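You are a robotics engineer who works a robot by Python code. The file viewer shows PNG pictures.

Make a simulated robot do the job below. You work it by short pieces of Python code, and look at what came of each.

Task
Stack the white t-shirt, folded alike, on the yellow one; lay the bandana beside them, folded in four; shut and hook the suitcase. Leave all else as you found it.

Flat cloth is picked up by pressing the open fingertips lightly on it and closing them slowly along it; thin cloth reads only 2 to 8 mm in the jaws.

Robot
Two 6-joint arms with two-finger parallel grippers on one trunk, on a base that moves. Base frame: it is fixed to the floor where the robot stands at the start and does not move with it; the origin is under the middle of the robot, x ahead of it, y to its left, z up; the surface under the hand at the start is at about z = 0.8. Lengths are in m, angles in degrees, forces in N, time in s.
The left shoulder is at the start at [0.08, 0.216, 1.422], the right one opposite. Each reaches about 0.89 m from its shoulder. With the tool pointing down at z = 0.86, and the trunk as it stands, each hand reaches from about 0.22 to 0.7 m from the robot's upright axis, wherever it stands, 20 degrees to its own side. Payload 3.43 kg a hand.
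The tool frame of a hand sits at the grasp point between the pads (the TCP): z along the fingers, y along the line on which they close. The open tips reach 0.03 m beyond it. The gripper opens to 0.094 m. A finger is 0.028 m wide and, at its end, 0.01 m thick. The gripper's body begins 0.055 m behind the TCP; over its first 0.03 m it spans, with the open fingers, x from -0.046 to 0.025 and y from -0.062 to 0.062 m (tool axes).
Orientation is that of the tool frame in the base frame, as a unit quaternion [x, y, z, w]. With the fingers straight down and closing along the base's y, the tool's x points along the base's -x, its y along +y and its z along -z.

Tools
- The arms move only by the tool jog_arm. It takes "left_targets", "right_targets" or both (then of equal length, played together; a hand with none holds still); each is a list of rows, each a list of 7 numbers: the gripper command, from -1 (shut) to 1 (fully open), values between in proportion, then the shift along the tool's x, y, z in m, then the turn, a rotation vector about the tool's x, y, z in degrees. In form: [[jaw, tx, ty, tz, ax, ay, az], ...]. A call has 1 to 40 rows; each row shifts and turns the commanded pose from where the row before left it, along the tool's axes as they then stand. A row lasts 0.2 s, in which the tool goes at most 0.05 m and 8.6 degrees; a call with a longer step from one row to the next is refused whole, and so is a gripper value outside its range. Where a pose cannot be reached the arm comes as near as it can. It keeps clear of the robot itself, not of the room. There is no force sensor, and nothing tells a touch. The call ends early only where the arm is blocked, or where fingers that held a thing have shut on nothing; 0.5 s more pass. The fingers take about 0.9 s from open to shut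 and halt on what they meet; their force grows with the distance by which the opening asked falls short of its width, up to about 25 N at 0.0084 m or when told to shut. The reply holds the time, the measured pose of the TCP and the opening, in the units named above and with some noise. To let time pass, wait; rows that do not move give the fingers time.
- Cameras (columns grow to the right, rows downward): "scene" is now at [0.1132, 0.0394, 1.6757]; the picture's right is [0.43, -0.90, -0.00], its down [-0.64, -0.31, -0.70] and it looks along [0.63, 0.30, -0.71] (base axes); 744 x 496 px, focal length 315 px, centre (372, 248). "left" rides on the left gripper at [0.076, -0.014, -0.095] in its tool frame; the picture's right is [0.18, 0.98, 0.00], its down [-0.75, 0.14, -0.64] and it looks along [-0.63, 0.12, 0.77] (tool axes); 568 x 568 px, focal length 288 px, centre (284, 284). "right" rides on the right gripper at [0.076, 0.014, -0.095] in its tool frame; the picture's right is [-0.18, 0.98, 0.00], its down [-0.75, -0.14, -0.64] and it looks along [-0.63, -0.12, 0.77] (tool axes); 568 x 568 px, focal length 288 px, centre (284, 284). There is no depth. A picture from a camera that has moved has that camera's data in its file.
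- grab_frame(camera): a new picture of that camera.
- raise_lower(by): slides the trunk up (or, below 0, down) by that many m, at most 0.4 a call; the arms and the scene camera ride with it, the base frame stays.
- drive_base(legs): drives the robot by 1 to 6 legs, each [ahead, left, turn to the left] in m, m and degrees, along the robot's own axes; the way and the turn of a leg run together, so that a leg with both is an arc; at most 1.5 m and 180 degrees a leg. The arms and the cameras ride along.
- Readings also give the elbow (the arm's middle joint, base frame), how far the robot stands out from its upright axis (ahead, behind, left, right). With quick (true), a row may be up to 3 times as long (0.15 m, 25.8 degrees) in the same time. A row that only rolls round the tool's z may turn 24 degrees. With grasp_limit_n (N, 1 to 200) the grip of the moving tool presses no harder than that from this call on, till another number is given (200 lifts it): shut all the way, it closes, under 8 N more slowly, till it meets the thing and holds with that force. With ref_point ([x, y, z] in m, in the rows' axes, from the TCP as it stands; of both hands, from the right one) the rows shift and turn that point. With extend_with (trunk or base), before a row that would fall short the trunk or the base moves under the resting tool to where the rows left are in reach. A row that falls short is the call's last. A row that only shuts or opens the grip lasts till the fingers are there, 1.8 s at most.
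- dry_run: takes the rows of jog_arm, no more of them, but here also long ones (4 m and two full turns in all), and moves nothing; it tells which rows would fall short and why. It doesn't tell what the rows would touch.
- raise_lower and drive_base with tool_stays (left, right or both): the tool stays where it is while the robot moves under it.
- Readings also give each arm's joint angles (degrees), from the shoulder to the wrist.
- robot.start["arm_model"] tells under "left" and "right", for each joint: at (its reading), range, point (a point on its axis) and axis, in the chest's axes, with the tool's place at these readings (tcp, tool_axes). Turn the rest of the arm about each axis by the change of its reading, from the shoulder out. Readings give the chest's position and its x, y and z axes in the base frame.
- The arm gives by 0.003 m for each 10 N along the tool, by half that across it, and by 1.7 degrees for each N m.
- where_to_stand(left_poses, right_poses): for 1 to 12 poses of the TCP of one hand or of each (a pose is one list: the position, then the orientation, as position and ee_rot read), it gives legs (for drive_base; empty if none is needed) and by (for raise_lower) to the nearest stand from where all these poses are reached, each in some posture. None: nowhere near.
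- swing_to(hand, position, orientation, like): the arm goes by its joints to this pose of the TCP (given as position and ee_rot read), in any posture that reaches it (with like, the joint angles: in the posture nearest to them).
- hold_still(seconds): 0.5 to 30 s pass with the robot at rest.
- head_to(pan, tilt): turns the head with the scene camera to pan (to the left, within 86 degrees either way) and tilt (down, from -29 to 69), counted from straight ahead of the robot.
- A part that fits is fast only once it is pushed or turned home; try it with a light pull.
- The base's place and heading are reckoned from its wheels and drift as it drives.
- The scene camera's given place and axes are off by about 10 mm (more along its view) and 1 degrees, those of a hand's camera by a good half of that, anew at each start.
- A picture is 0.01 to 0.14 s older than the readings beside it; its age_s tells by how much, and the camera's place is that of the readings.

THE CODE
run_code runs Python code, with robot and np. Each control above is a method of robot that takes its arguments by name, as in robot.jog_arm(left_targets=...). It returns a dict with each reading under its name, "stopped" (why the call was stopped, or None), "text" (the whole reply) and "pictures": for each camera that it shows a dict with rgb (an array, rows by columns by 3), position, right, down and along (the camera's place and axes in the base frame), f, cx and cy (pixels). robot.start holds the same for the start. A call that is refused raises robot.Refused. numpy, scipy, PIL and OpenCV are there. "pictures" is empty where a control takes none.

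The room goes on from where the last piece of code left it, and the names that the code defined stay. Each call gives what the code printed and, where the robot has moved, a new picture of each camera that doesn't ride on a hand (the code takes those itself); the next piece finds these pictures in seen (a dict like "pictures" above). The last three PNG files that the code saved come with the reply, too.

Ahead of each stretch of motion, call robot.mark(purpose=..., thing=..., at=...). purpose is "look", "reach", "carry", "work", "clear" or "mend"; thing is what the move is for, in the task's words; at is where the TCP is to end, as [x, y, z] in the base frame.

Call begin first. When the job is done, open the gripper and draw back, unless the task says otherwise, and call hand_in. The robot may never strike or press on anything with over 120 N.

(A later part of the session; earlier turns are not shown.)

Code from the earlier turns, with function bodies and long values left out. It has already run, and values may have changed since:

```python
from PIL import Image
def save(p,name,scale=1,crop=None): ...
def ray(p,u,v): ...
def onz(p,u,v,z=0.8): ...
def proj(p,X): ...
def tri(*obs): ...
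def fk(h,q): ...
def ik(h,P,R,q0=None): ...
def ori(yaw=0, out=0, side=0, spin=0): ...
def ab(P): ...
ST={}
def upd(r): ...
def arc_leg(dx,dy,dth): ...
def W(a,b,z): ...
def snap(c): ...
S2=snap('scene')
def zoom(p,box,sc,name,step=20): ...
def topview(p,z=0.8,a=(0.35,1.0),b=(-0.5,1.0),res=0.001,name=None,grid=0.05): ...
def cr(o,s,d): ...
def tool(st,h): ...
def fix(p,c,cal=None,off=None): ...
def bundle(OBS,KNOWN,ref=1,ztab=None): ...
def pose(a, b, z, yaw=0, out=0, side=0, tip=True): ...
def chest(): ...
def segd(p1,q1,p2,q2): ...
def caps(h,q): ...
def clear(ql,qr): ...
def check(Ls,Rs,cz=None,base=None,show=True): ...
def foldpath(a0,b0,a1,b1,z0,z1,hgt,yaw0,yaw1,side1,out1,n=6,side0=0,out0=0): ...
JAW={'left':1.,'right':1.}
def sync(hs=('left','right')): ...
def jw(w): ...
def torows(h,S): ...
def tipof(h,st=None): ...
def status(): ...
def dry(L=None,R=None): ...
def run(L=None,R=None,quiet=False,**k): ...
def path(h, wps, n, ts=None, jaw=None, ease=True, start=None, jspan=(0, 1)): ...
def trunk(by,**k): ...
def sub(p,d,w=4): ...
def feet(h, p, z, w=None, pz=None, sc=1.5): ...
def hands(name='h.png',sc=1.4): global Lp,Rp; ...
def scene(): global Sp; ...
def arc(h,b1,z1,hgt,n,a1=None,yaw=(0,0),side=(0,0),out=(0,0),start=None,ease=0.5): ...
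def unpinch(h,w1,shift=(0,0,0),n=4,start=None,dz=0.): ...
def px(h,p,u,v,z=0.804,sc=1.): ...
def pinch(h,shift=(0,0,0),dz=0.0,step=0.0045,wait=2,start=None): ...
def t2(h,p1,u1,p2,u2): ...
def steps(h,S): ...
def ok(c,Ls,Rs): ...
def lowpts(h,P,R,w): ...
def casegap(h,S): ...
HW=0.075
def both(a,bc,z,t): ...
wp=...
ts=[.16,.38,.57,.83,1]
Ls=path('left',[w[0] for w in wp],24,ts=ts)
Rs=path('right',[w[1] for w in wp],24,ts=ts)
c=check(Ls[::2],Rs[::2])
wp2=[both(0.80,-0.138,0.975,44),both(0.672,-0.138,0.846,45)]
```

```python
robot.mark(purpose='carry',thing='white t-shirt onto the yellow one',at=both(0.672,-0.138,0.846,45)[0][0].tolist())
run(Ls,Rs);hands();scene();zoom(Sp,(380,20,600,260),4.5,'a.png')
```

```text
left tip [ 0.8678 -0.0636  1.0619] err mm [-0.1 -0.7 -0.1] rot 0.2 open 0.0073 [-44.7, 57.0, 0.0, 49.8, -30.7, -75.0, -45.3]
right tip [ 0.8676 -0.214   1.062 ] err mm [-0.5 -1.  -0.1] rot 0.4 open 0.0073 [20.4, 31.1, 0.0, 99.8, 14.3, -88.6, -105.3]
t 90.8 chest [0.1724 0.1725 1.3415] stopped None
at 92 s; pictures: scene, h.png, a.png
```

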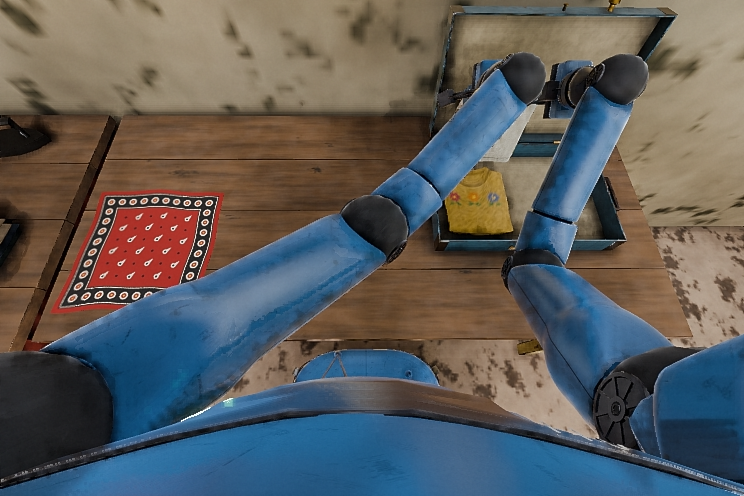

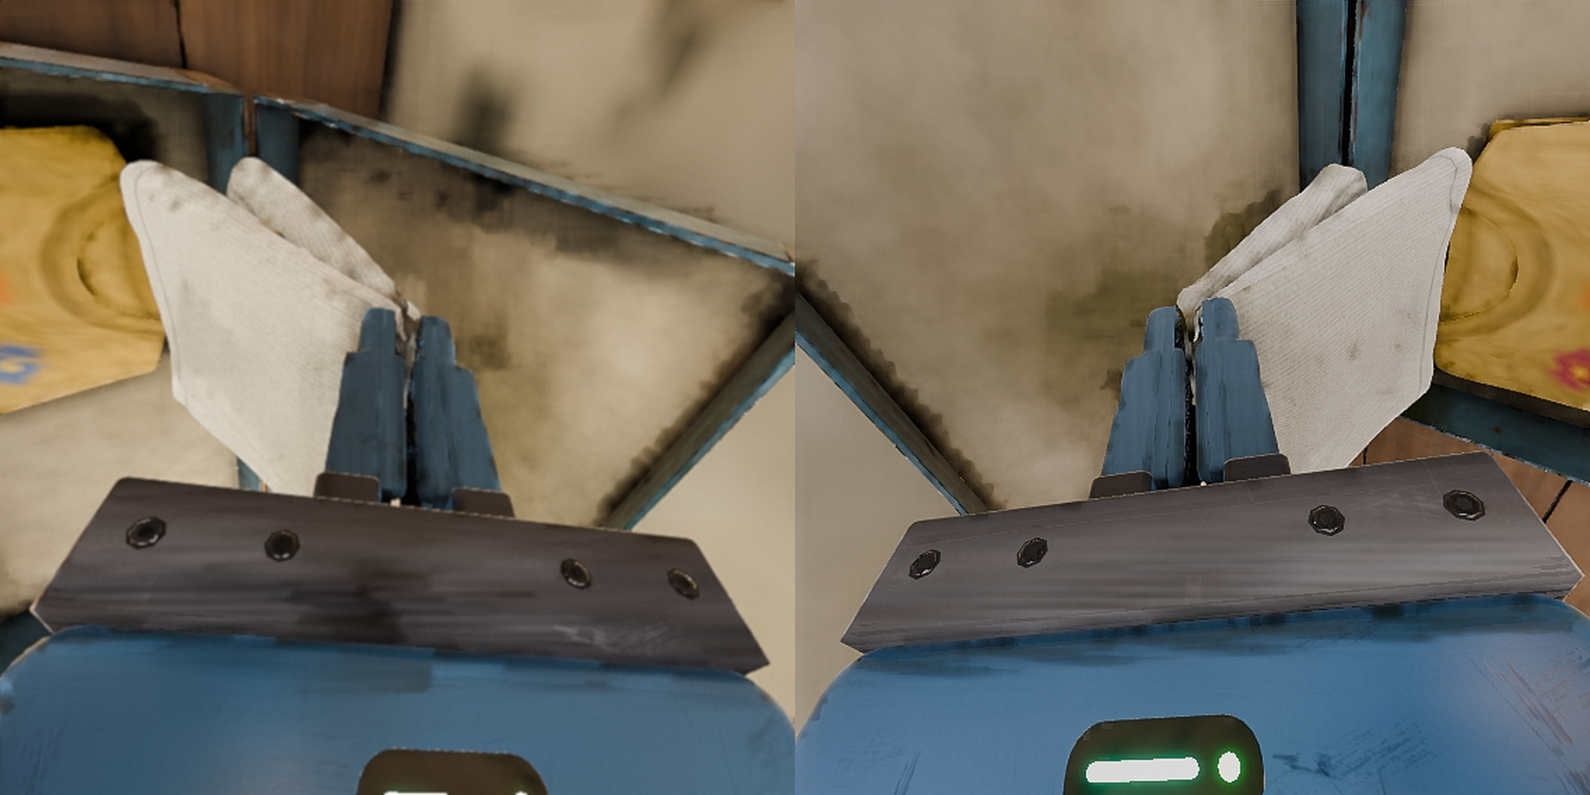

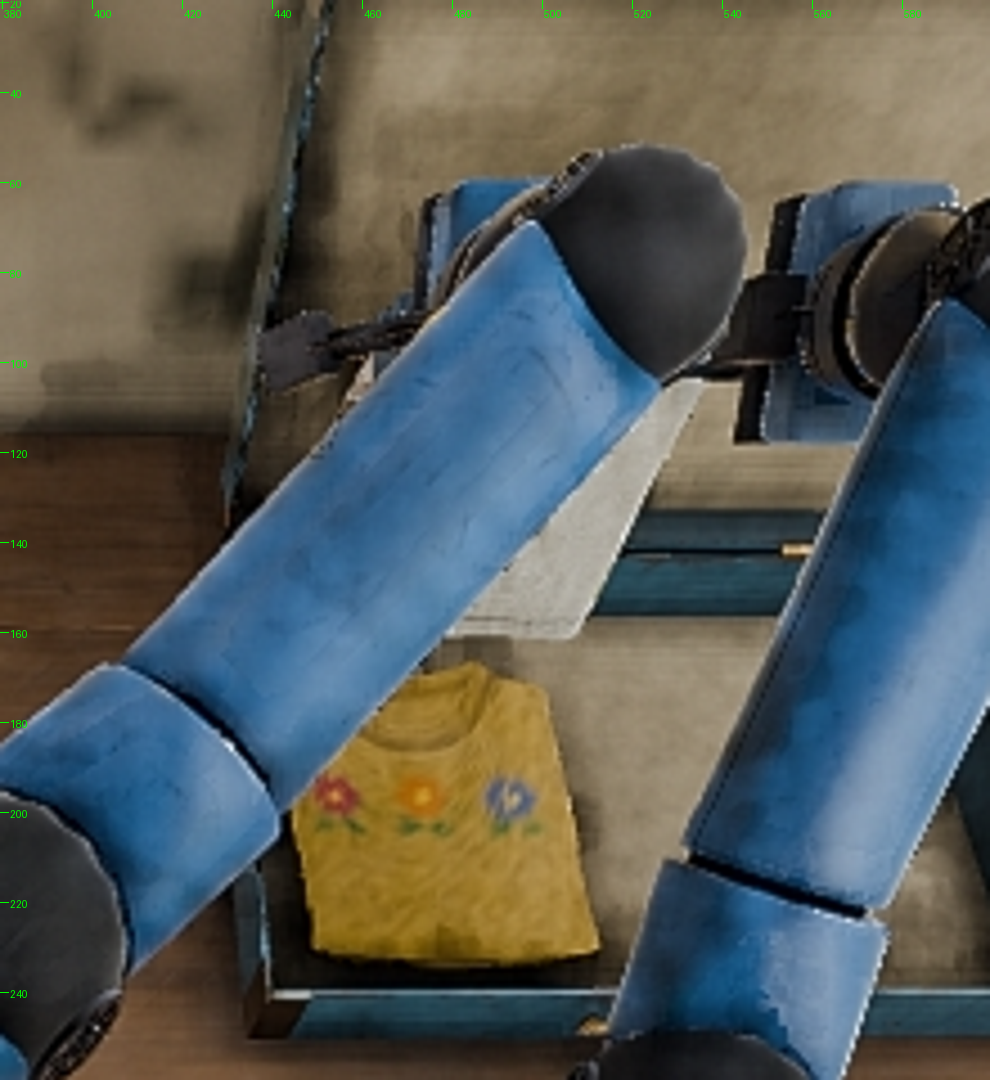

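```python
ql,qr=fix(Lp,'left'),fix(Rp,'right')
def t3(*o): X_,e=tri(*o);print(ab(X_),e);return ab(X_)
t3((ql,121/1.4,175/1.4),(qr,635/1.4,390/1.4))
t3((ql,174/1.4,397/1.4),(qr,676/1.4,157/1.4),(Sp,380+578/4.5,20+638/4.5))
t3((ql,152/1.4,295/1.4),(qr,645/1.4,270/1.4))
for z in(0.85,0.87): print(px('left',Lp,235,165,z,1.4),px('right',Rp,550,167,z,1.4))
print('yellow')
t3((ql,78/1.4,265/1.4),(qr,722/1.4,266/1.4))
t3((ql,10/1.4,365/1.4),(Sp,380+510/4.5,20+798/4.5))
t3((qr,780/1.4,372/1.4),(Sp,380+336/4.5,20+795/4.5))
print([ab(onz(Sp,380+u/4.5,20+v/4.5,.82)) for u,v in((313,950),(600,950),(450,967),(543,688),(472,662))])
```

```text
[ 0.8385 -0.0589  0.8664] [array([-0.7, -0.1]), array([-0.5, -0.1])]
[ 0.8422 -0.2222  0.8706] [array([3.2, 2.6]), array([ 1.4, -0.4]), array([-1.3,  0.9])]
[ 0.8513 -0.1448  0.842 ] [array([ 4.1, -0.2]), array([4.3, 0.2])]
[ 0.9128 -0.0574  0.85  ] [ 0.9254 -0.2126  0.85  ]
[ 0.903  -0.0524  0.87  ] [ 0.9147 -0.2178  0.87  ]
yellow
[ 0.8173 -0.1347  0.7999] [array([ 1.6, -0.1]), array([1.6, 0.1])]
[ 0.7581 -0.1852  0.8266] [array([0.6, 0.7]), array([-0.2,  0.1])]
[ 0.7631 -0.0784  0.8253] [array([ 1.5, -0.4]), array([-0.2, -0.4])]
[array([ 0.6578, -0.0543,  0.82  ]), array([ 0.6568, -0.2251,  0.82  ]), array([ 0.6461, -0.134 ,  0.82  ]), array([ 0.8462, -0.2246,  0.82  ]), array([ 0.8669, -0.1817,  0.82  ])]
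at 92 s; pictures: none, as the robot has not moved
```

```python
bc=-0.1375
wp=[both(0.861,bc,1.044,44),both(0.882,bc,1.024,44),both(0.872,bc,1.008,44),both(0.78,bc,0.926,44),both(0.70,bc,0.868,45),both(0.678,bc,0.852,45)]
ts=[.09,.2,.29,.62,.88,1]
Ls=path('left',[w[0] for w in wp],24,ts=ts);Rs=path('right',[w[1] for w in wp],24,ts=ts)
c=check(Ls[::2],Rs[::2],show=False);print(c.max(0),c.min(0),casegap('left',Ls),casegap('right',Rs));
if ok(c,Ls,Rs):
    run(Ls,Rs);hands();scene();topview(Sp,0.835,(0.55,0.95),(-0.35,0.05),0.0004,'t.png');
```

```text
[0.    0.    0.054] [0.     0.     0.0409] 0.0264999999999999 0.026894101182527743
left tip [ 0.709  -0.0633  0.8735] err mm [31.  -0.9 21.6] rot 0.2 open 0.0073 [-57.0, 30.7, 0.0, 64.3, -38.9, -71.5, -27.7]
right tip [ 0.7041 -0.2127  0.872 ] err mm [26.2 -0.2 20.1] rot 0.3 open 0.0073 [30.2, -2.7, 0.0, 110.3, 22.6, -68.7, -121.1]
t 95.8 chest [0.1719 0.1726 1.3415] stopped None
at 96 s; pictures: scene, h.png, t.png
```

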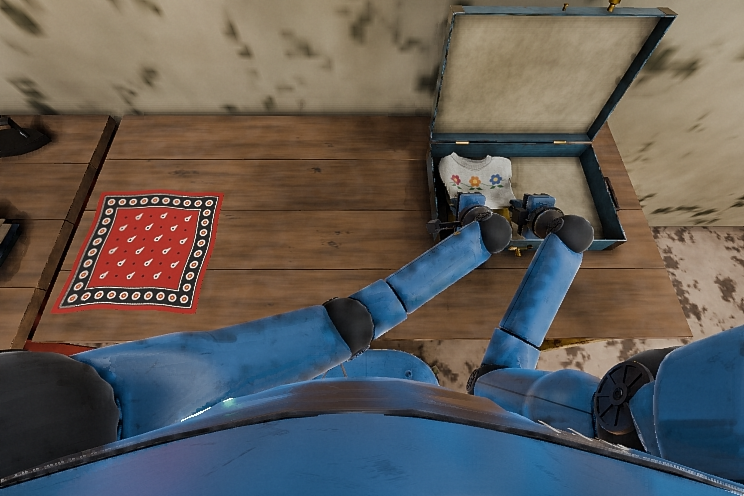

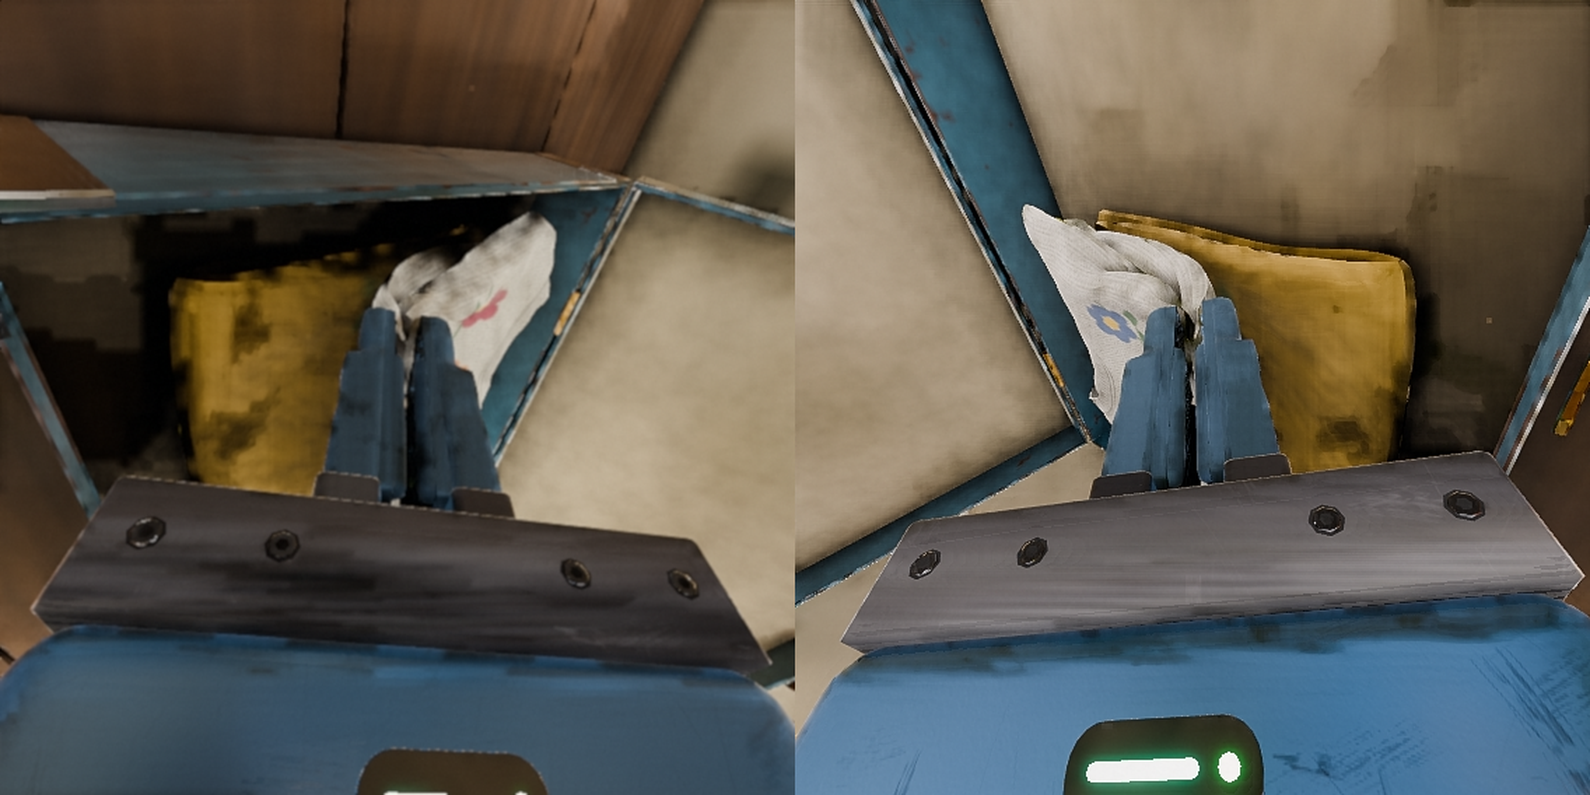

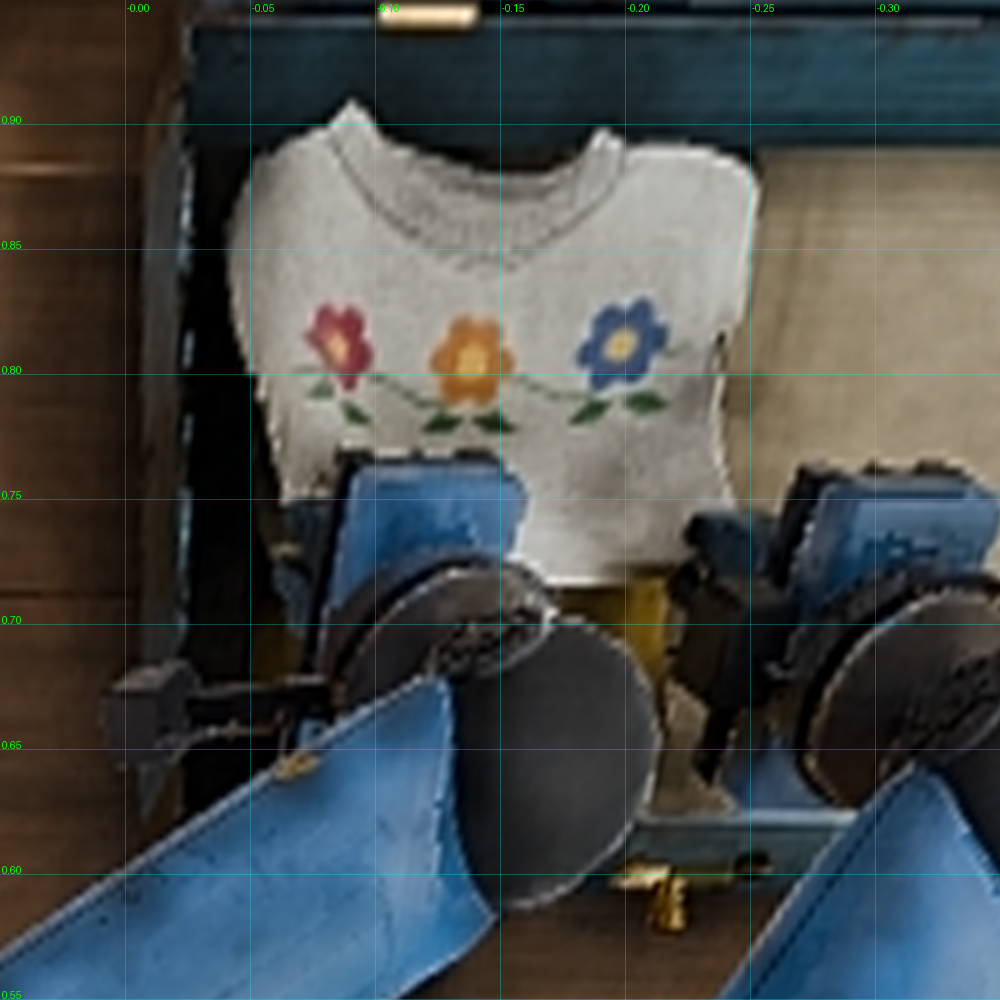

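```python
print({k:v for k,v in ST.items() if k not in robot.start or k=='stopped'})
sync()
wp=[both(0.672,bc,0.848,45)]
Ls=path('left',[w[0] for w in wp],4);Rs=path('right',[w[1] for w in wp],4)
dry(Ls,Rs)
```

```text
{'stopped': None, "left joints allow a turn about the tool's z of": [140.0, -200.0], "right joints allow a turn about the tool's z of": [290.0, -50.0], 'left hand out of reach, approached as far as the arm can': "row 19 (row 19: the arm would meet the robot's body; short by 0.004 m and 0.0 degrees)"}
left hand would fall short: row 1, 2, 3, 4 (row 1: the arm would meet the robot's body; short by 0.008 m and 0.0 degrees; no clear posture reaches the last pose from here; it does with the base -0.071 m ahead and -0.071 to the left; it does with the tool turned by [-7.0, 13.0, 0.0] degrees about the base axes; with extend_with the robot looks for a place from which the rows are in reach)
at 96 s; pictures: scene
```

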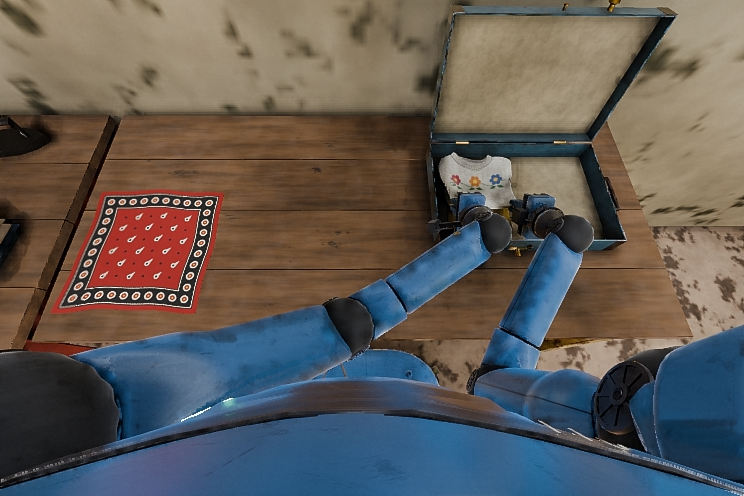

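```python
r=upd(robot.drive_base(legs=[[-0.05,-0.05,0]],tool_stays='both'));sync();status()
wp=[both(0.673,bc,0.849,45)]
Ls=path('left',[w[0] for w in wp],6);Rs=path('right',[w[1] for w in wp],6)
t=robot.dry_run(left_targets=torows('left',Ls),right_targets=torows('right',Rs))['text'];print(t,casegap('left',Ls),casegap('right',Rs))
if 'every row' in t:
    run(Ls,Rs);hands();scene();topview(Sp,0.84,(0.55,0.95),(-0.35,0.05),0.0004,'t.png');
```

```text
left tip [ 0.71   -0.0642  0.8735] err mm [0. 0. 0.] rot 0.0 open 0.0073 [-49.5, 28.7, 0.0, 67.8, -35.5, -68.1, -35.0]
right tip [ 0.707 -0.214  0.871] err mm [0. 0. 0.] rot 0.0 open 0.0073 [19.2, 1.3, 0.0, 105.9, 15.0, -64.9, -110.4]
t 98.1 chest [0.1226 0.1196 1.3415] stopped None
every row is in reach 0.02405887450304578 0.02405887450304567
left tip [ 0.6732 -0.0623  0.8489] err mm [ 0.2  0.1 -0.1] rot 0.3 open 0.0073 [-52.6, 24.3, 0.0, 70.4, -37.3, -68.6, -31.2]
right tip [ 0.6727 -0.2111  0.8497] err mm [-0.2  1.4  0.8] rot 0.3 open 0.0073 [20.9, -4.4, 0.0, 108.1, 16.7, -62.0, -113.2]
t 99.8 chest [0.1229 0.1209 1.3415] stopped None
at 100 s; pictures: scene, h.png, t.png
```

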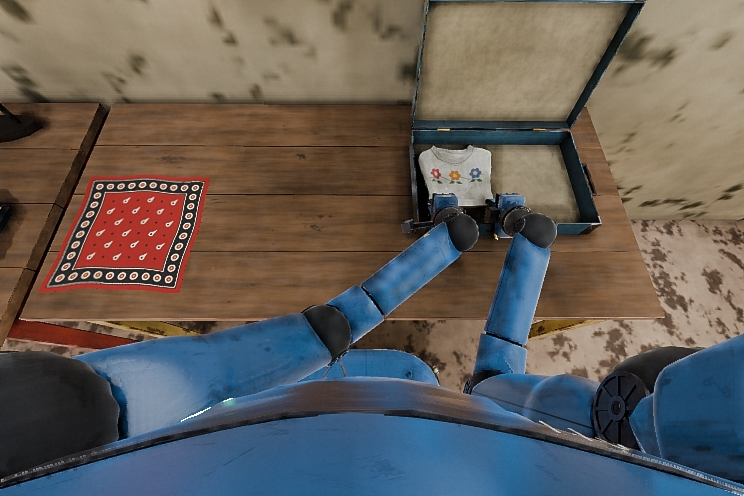

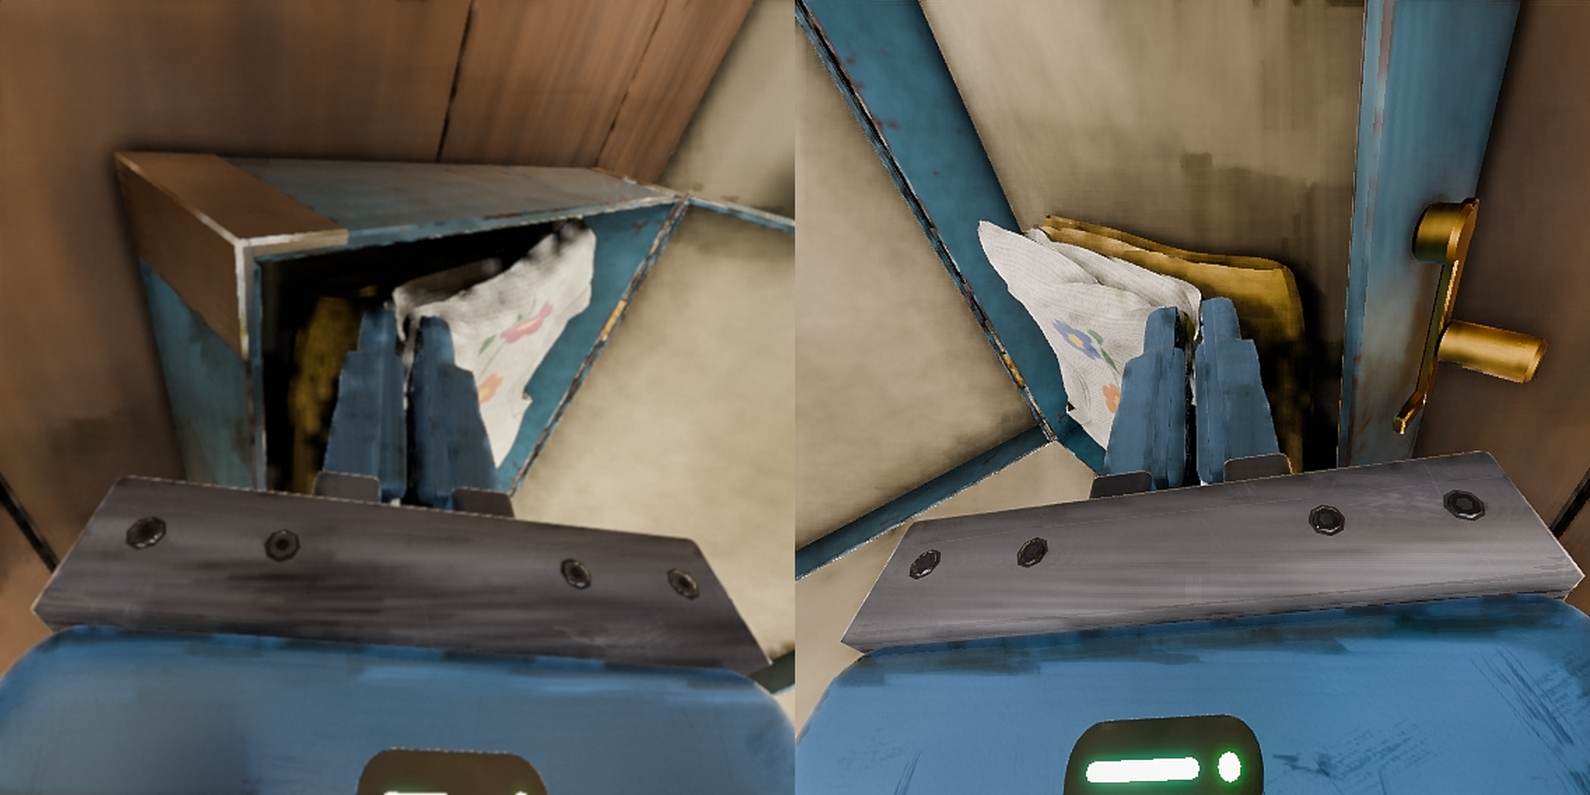

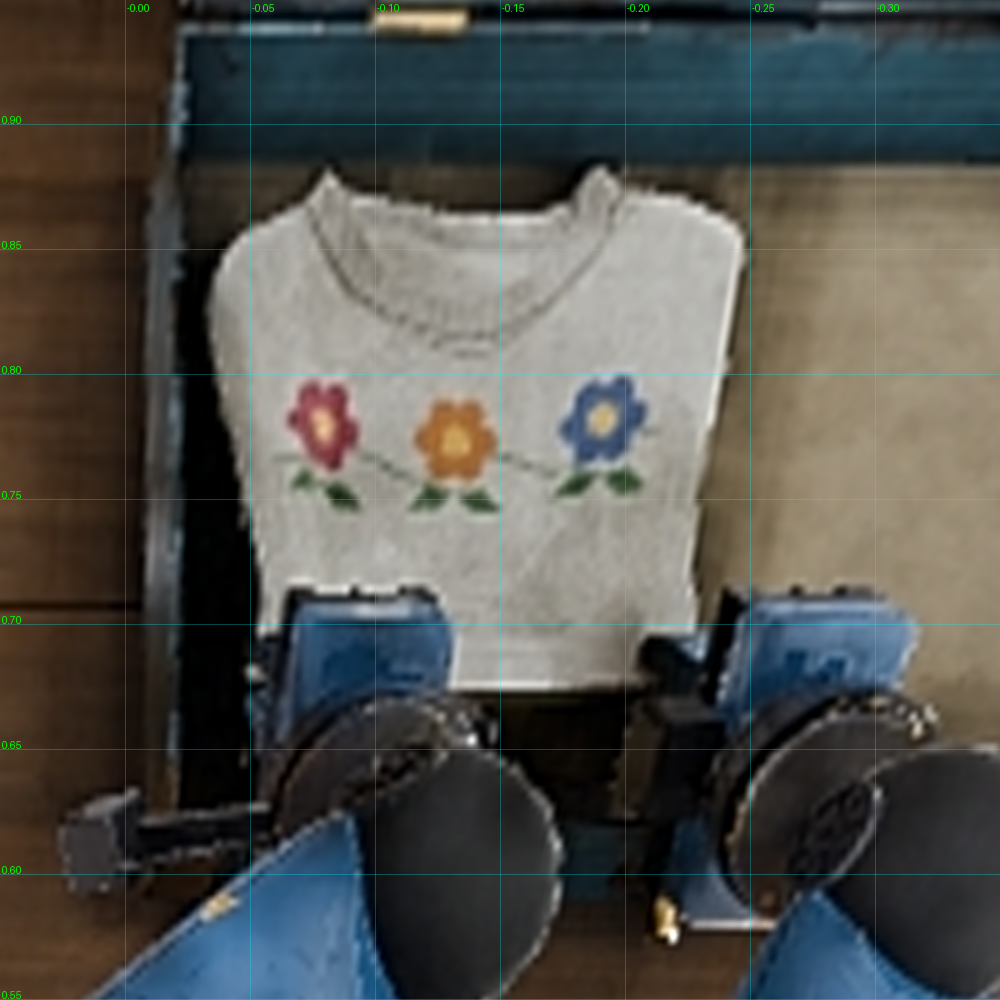

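```python
RH1=fix(Rp,'right');LH1=fix(Lp,'left');SH1=Sp
print(px('right',Rp,495,268,.818,1.4),px('right',Rp,253,217,.812,1.4),px('left',Lp,325,295,.818,1.4))
print('case corner',px('left',Lp,238,240,.858,1.4),px('left',Lp,115,152,.80,1.4))
t3((RH1,185/1.4,223/1.4),(Sp,*proj(Sp,W(.856,-.247,.84))))
zoom(Rp,(380,110,568,340),4.5,'a.png')
```

```text
[ 0.653 -0.226  0.818] [ 0.8389 -0.2284  0.812 ] [ 0.6614 -0.0547  0.818 ]
case corner [ 0.6082 -0.0136  0.858 ] [ 0.6072 -0.0133  0.8   ]
[ 0.8443 -0.2393  0.8521] [array([-2.1, -1.1]), array([-0.5,  0.4])]
at 100 s; pictures: a.png
```

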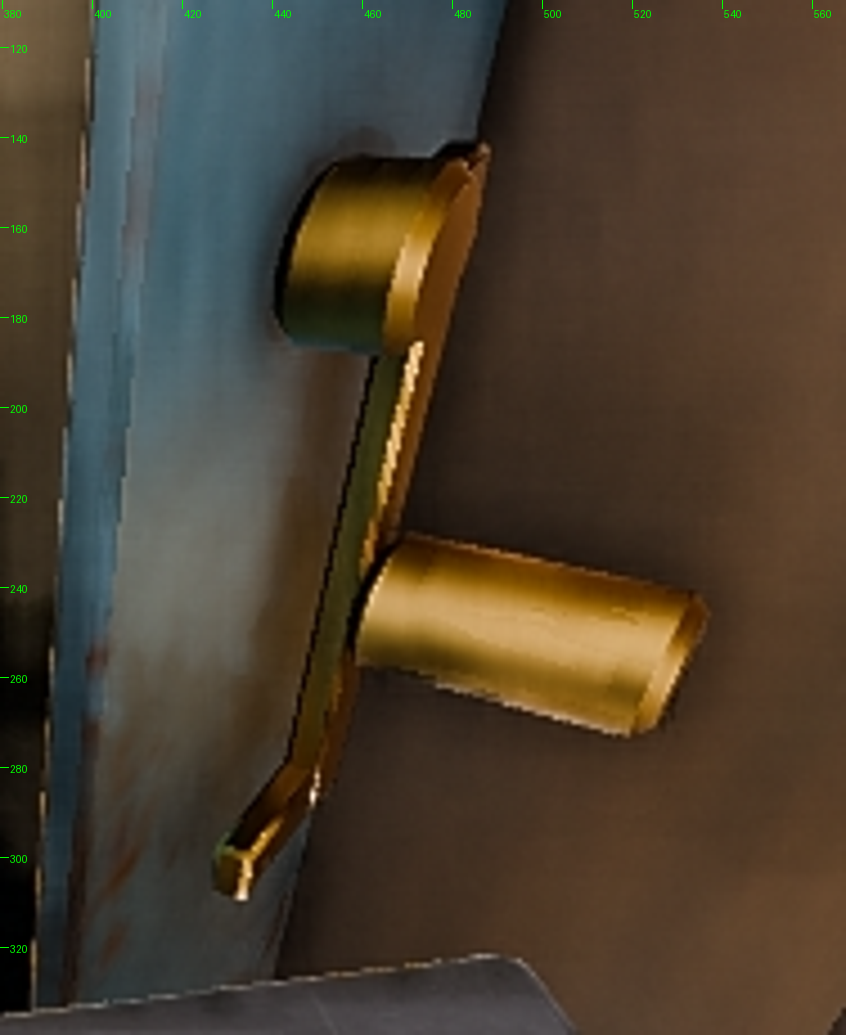

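```python
wp=[both(0.669,bc,0.842,45)]
Ls=path('left',[w[0] for w in wp],2);Rs=path('right',[w[1] for w in wp],2)
sh=(0.006,0,0.007)
Ls+=unpinch('left',0.034,sh,n=3,start=Ls[-1][:2]);Rs+=unpinch('right',0.034,sh,n=3,start=Rs[-1][:2])
Ls+=[Ls[-1]];Rs+=[Rs[-1]]
JAW['left']=JAW['right']=jw(0.034)
Ls+=path('left',[pose(0.652,-0.06,0.885,-90,40),pose(0.645,-0.02,0.925,-80,30)],7,start=Ls[-1][:2])
Rs+=path('right',[pose(0.652,-0.214,0.885,90,40),pose(0.635,-0.25,0.925,80,30)],7,start=Rs[-1][:2])
def go(Ls=None,Rs=None,gap=0.006,**k):
    kw={h+'_targets':torows(h,S) for h,S in(('left',Ls),('right',Rs)) if S}
    t=robot.dry_run(**kw)['text'];g=min(casegap(h,S) for h,S in(('left',Ls),('right',Rs)) if S)
    c=check(Ls,Rs,show=False);st=[np.round(steps(h,S),3) for h,S in(('left',Ls),('right',Rs)) if S]
    print(t,'| gap %.3f clr %.3f'%(g,c[:,2].min()),st)
    if 'every row' in t and g>=gap and c[:,2].min()>0.005 and all(s[0]<.05 and s[1]<8.6 for s in st):
        r=run(Ls,Rs,**k)
        for x in r:
            if 'out of reach' in x: print(x,r[x])
        return True
    print('NOT RUN');return False
robot.mark(purpose='clear',thing='white t-shirt',at=Ls[-1][0].tolist())
if go(Ls,Rs):
    hands();scene();topview(Sp,0.84,(0.55,0.95),(-0.35,0.05),0.0004,'t.png');
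```

```text
every row is in reach | gap 0.008 clr 0.052 [array([0.018, 4.53 ]), array([0.018, 4.532])]
left tip [ 0.6453 -0.0194  0.9254] err mm [0.4 0.7 0.4] rot 0.2 open 0.0338 [-47.4, 23.6, 0.0, 92.2, -21.5, -94.1, -38.3]
right tip [ 0.6355 -0.2489  0.9256] err mm [0.6 1.1 0.6] rot 0.3 open 0.0338 [25.8, 4.8, 0.0, 119.1, 12.5, -96.3, -101.7]
t 102.8 chest [0.123  0.1208 1.3415] stopped None
at 103 s; pictures: scene, h.png, t.png
```

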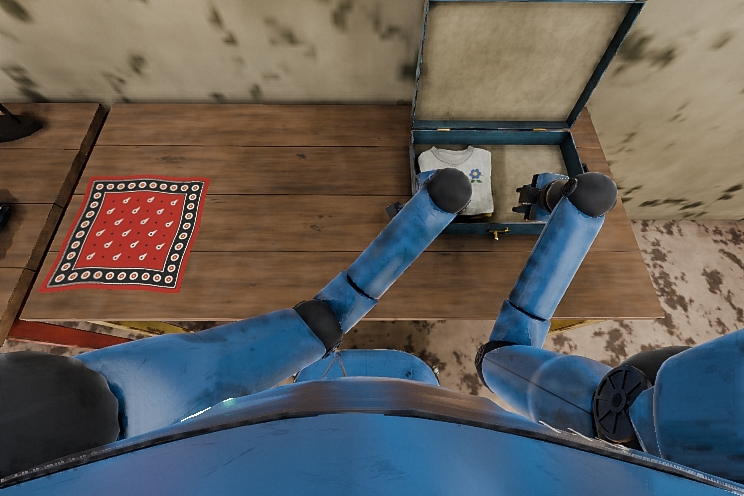

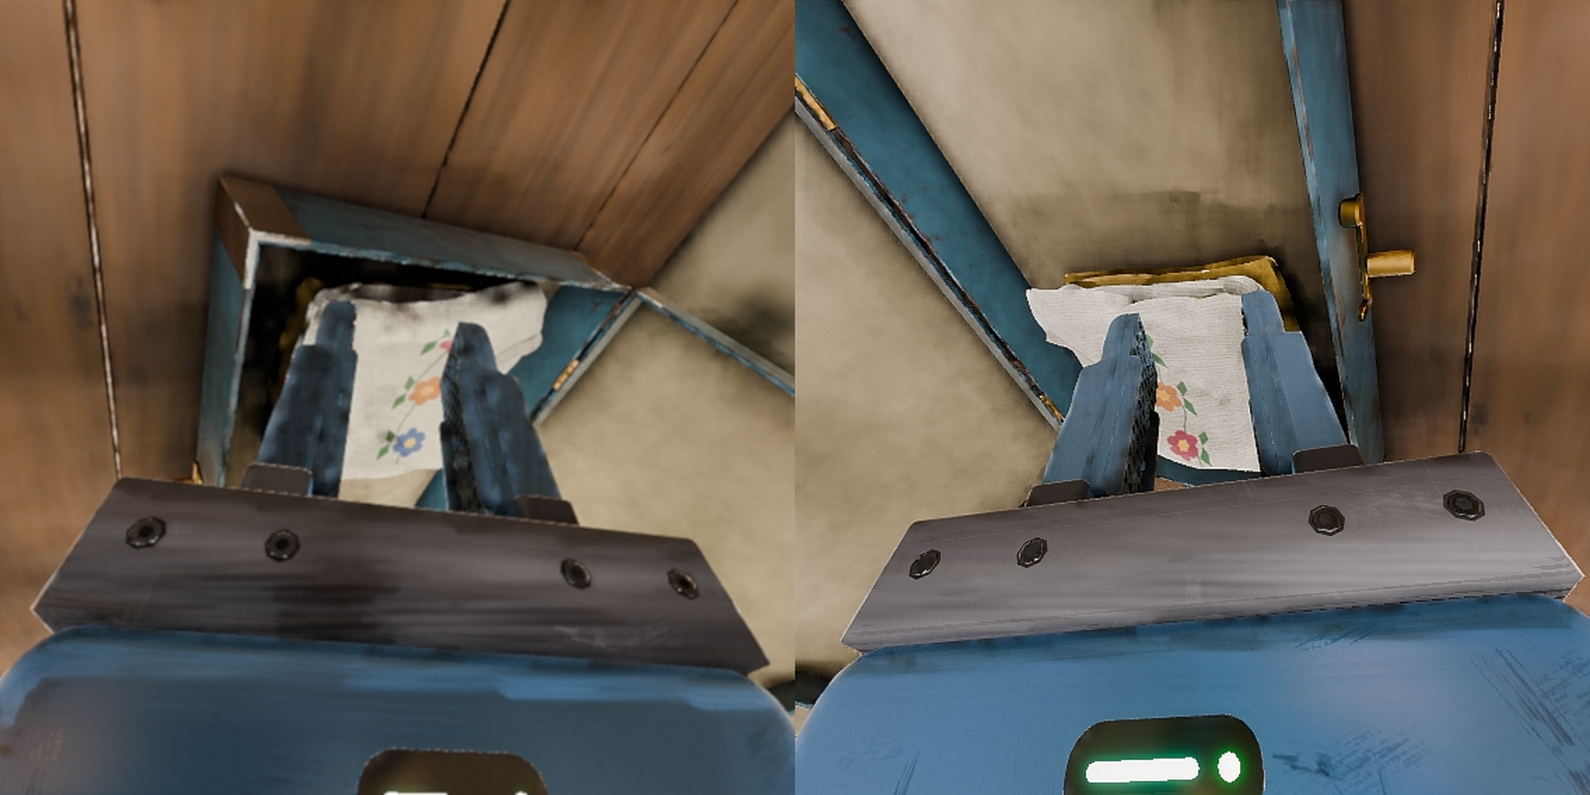

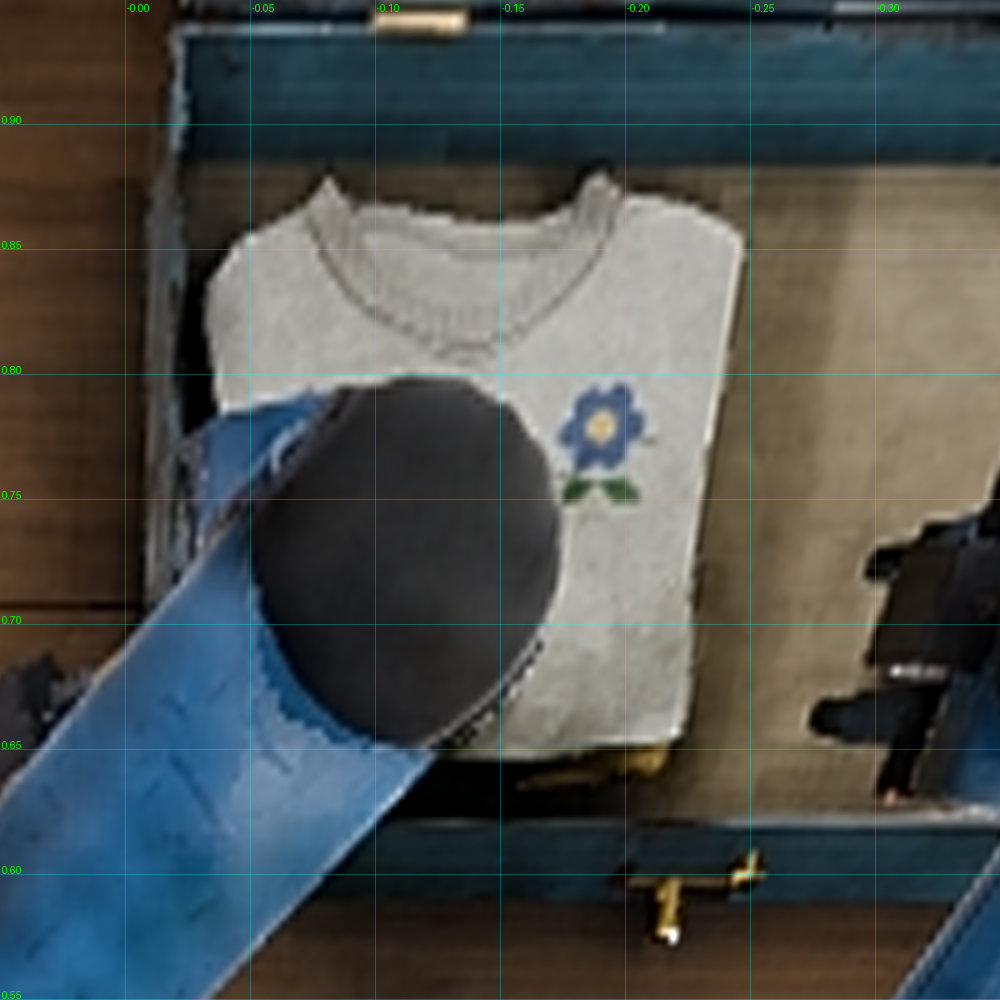

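```python
RH2=fix(Rp,'right');SH2=Sp
topview(Sp,0.802,(0.38,0.86),(0.50,1.02),0.0005,'t.png')
zoom(S2,(170,330,330,400),6,'a.png');zoom(Sp,(0,300,260,380),5,'b.png')
q=fix(S2,'scene')
for n,uv in dict(yfoot1=(266,347),yfoot2=(266,358),rfoot1=(241,360),rfoot2=(238,371),basefront=(367,351),baseL=(298,380)).items(): print(n,ab(onz(q,*uv,0.0)),ab(onz(q,*uv,0.25)))
print(ST['stands out'])
```

```text
yfoot1 [0.4666 0.8856 0.    ] [0.4388 0.8091 0.25  ]
yfoot2 [0.4145 0.8792 0.    ] [0.3946 0.8036 0.25  ]
rfoot1 [0.4064 1.0004 0.    ] [0.3878 0.9064 0.25  ]
rfoot2 [0.3561 1.0071 0.    ] [0.3451 0.9121 0.25  ]
basefront [0.4426 0.381  0.    ] [0.4184 0.3811 0.25  ]
baseL [0.3126 0.7136 0.    ] [0.3082 0.6632 0.25  ]
[0.55, 0.4, 0.35, 0.47]
at 103 s; pictures: t.png, a.png, b.png
```

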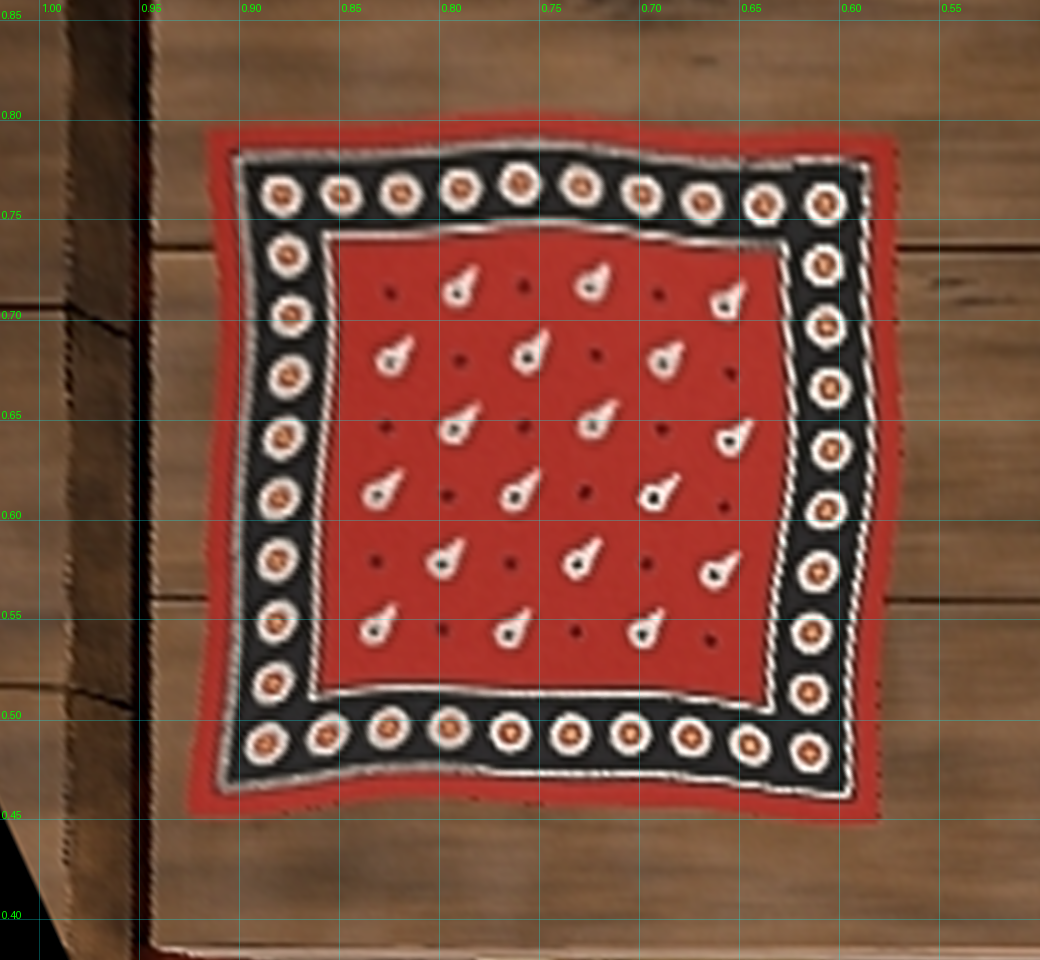

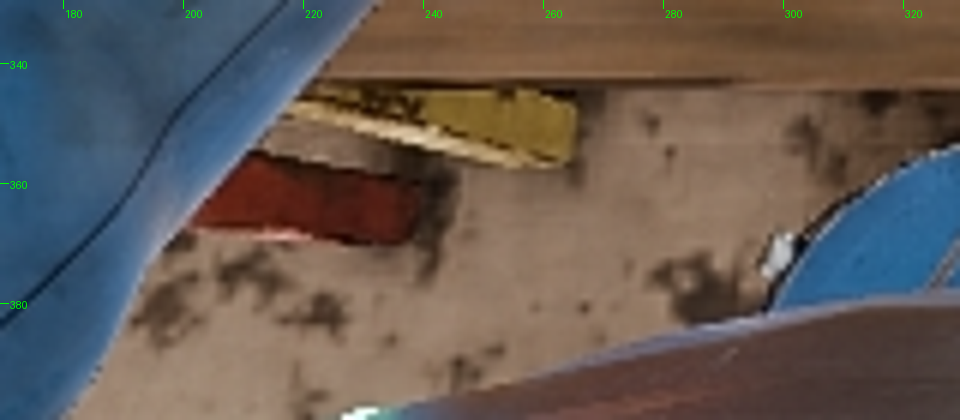

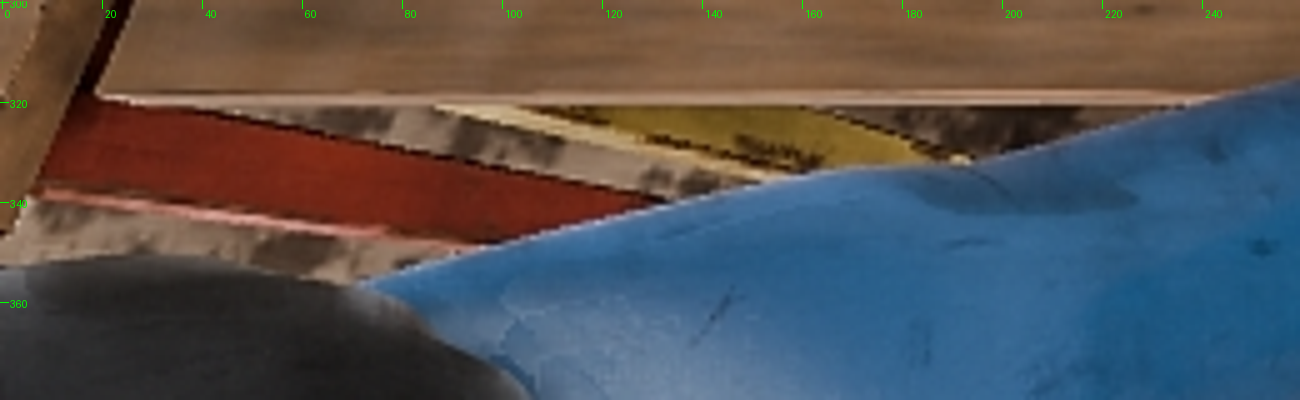

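```python
robot.mark(purpose='reach',thing='bandana',at=pose(0.628,0.902,0.801,-90)[0].tolist())
r=upd(robot.drive_base(legs=[[0.022,0.44,0]]));sync();status()
scene();topview(Sp,0.802,(0.38,0.86),(0.50,1.02),0.0005,'t.png');SB0=Sp
zoom(Sp,(520,120,744,290),5,'a.png')
```

```text
left tip [0.6708 0.4103 0.9255] err mm [0. 0. 0.] rot 0.0 open 0.0338 [-47.5, 23.6, 0.0, 92.2, -21.6, -94.0, -38.3]
right tip [0.6591 0.181  0.926 ] err mm [0. 0. 0.] rot 0.0 open 0.0338 [25.8, 4.7, 0.0, 119.1, 12.5, -96.3, -101.7]
t 105.9 chest [0.1494 0.5546 1.3415] stopped None
at 106 s; pictures: scene, t.png, a.png
```

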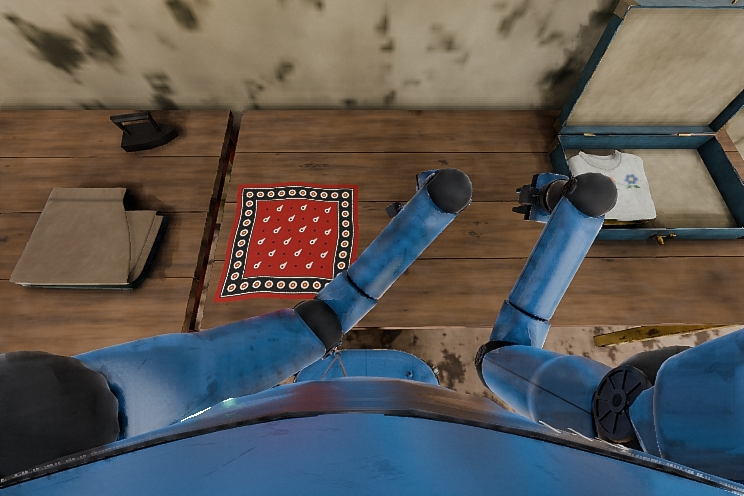

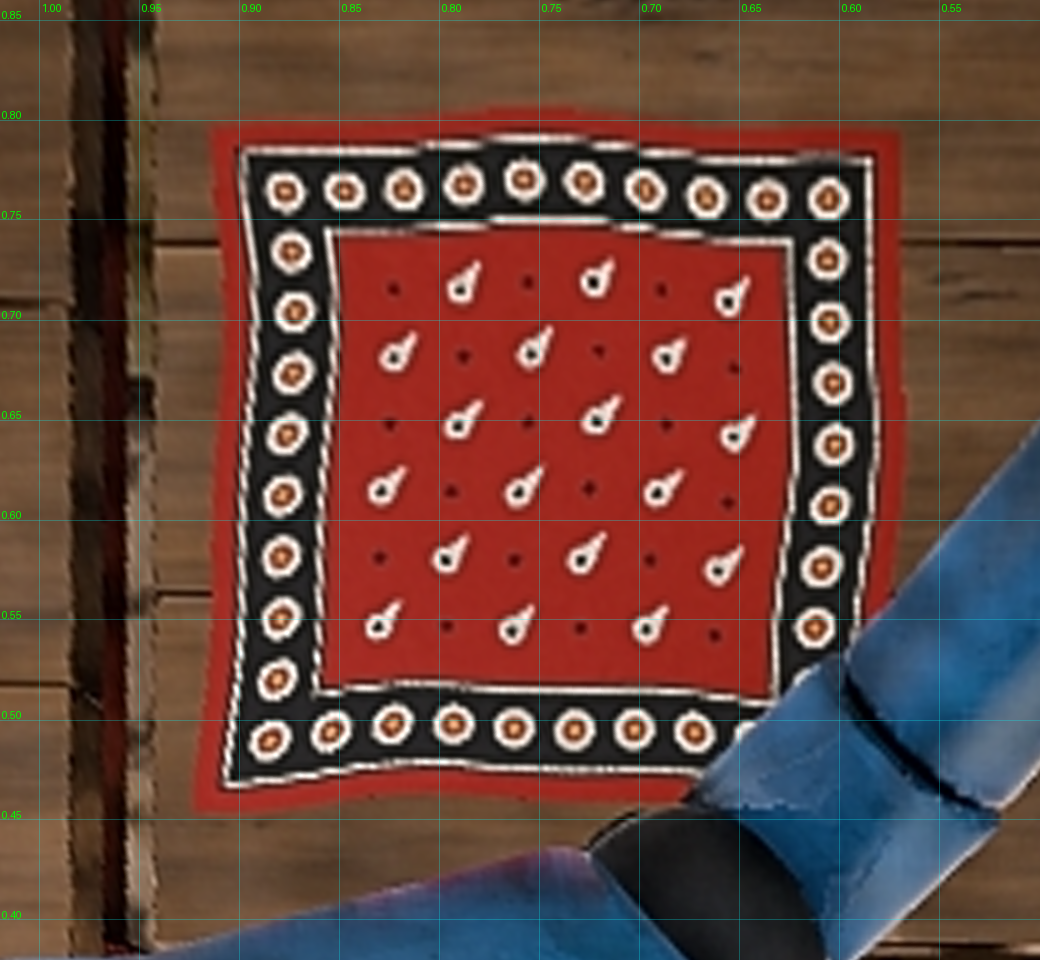

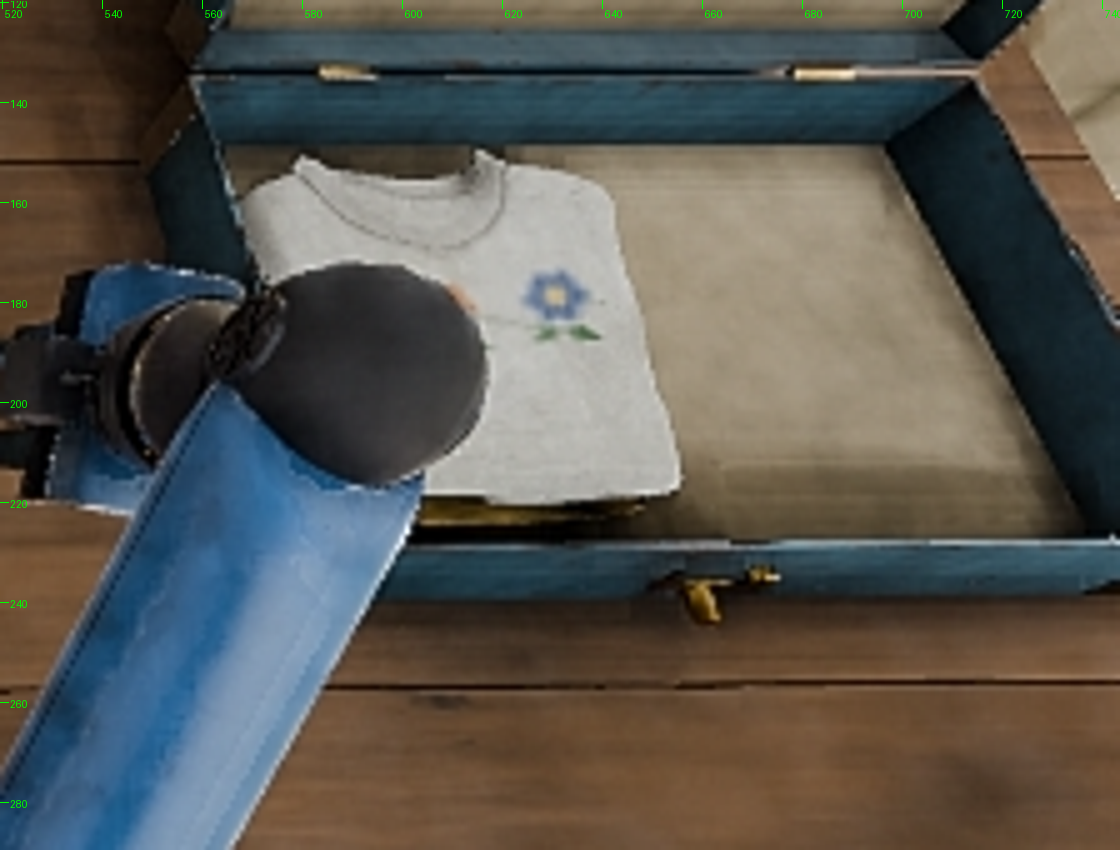

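```python
def pair(a,b,z,psi,hw,oL=(0,0),oR=(0,0),dzr=0):
    d=np.array([np.sin(np.radians(psi)),np.cos(np.radians(psi))])*hw
    return pose(a+d[0],b+d[1],z,-90-psi,*oL),pose(a-d[0],b-d[1],z+dzr,90-psi,*oR)
hw=0.1595
wp=[pair(0.628,0.7385,0.801,0.7,hw),pair(0.628,0.73,0.90,8,hw,(12,2),(12,2)),pair(0.61,0.68,0.985,35,hw,(22,8),(24,14)),pair(0.59,0.59,0.985,72,hw,(18,8),(22,36)),pair(0.60,0.56,0.95,75,hw,(18,10),(16,38)),pair(0.615,0.50,0.89,75,hw,(18,14),(8,38)),pair(0.634,0.43,0.815,75,hw,(20,18),(4,38))]
check([w[0] for w in wp],[w[1] for w in wp]);
```

```text
0 [  18   11   94    0 -105 -109] 0 [ -32   18   83    0 -102  -58] 0 clr 0.214
1 [  17   10  113    2 -110 -114] 0 [ -35   12  110   -5 -111  -50] 0 clr 0.187
2 [   2   16  119   -8 -113 -129] 0 [ -38   -3  142   -3 -112  -22] 0 clr 0.134
3 [ -20   27  102  -15 -114 -148] 0 [-21 -23 147  30 -92   4] 27 clr 0.087
4 [ -24   28   92  -17 -107 -146] 0 [-13 -25 146  34 -95   3] 0 clr 0.090
5 [ -31   34   71  -21  -97 -135] 0 [   6  -22  133   40 -105  -11] 0 clr 0.103
6 [ -37   57   12  -29  -67 -113] 1 [  21  -16  115   39 -108  -28] 0 clr 0.158
at 106 s; pictures: none, as the robot has not moved
```

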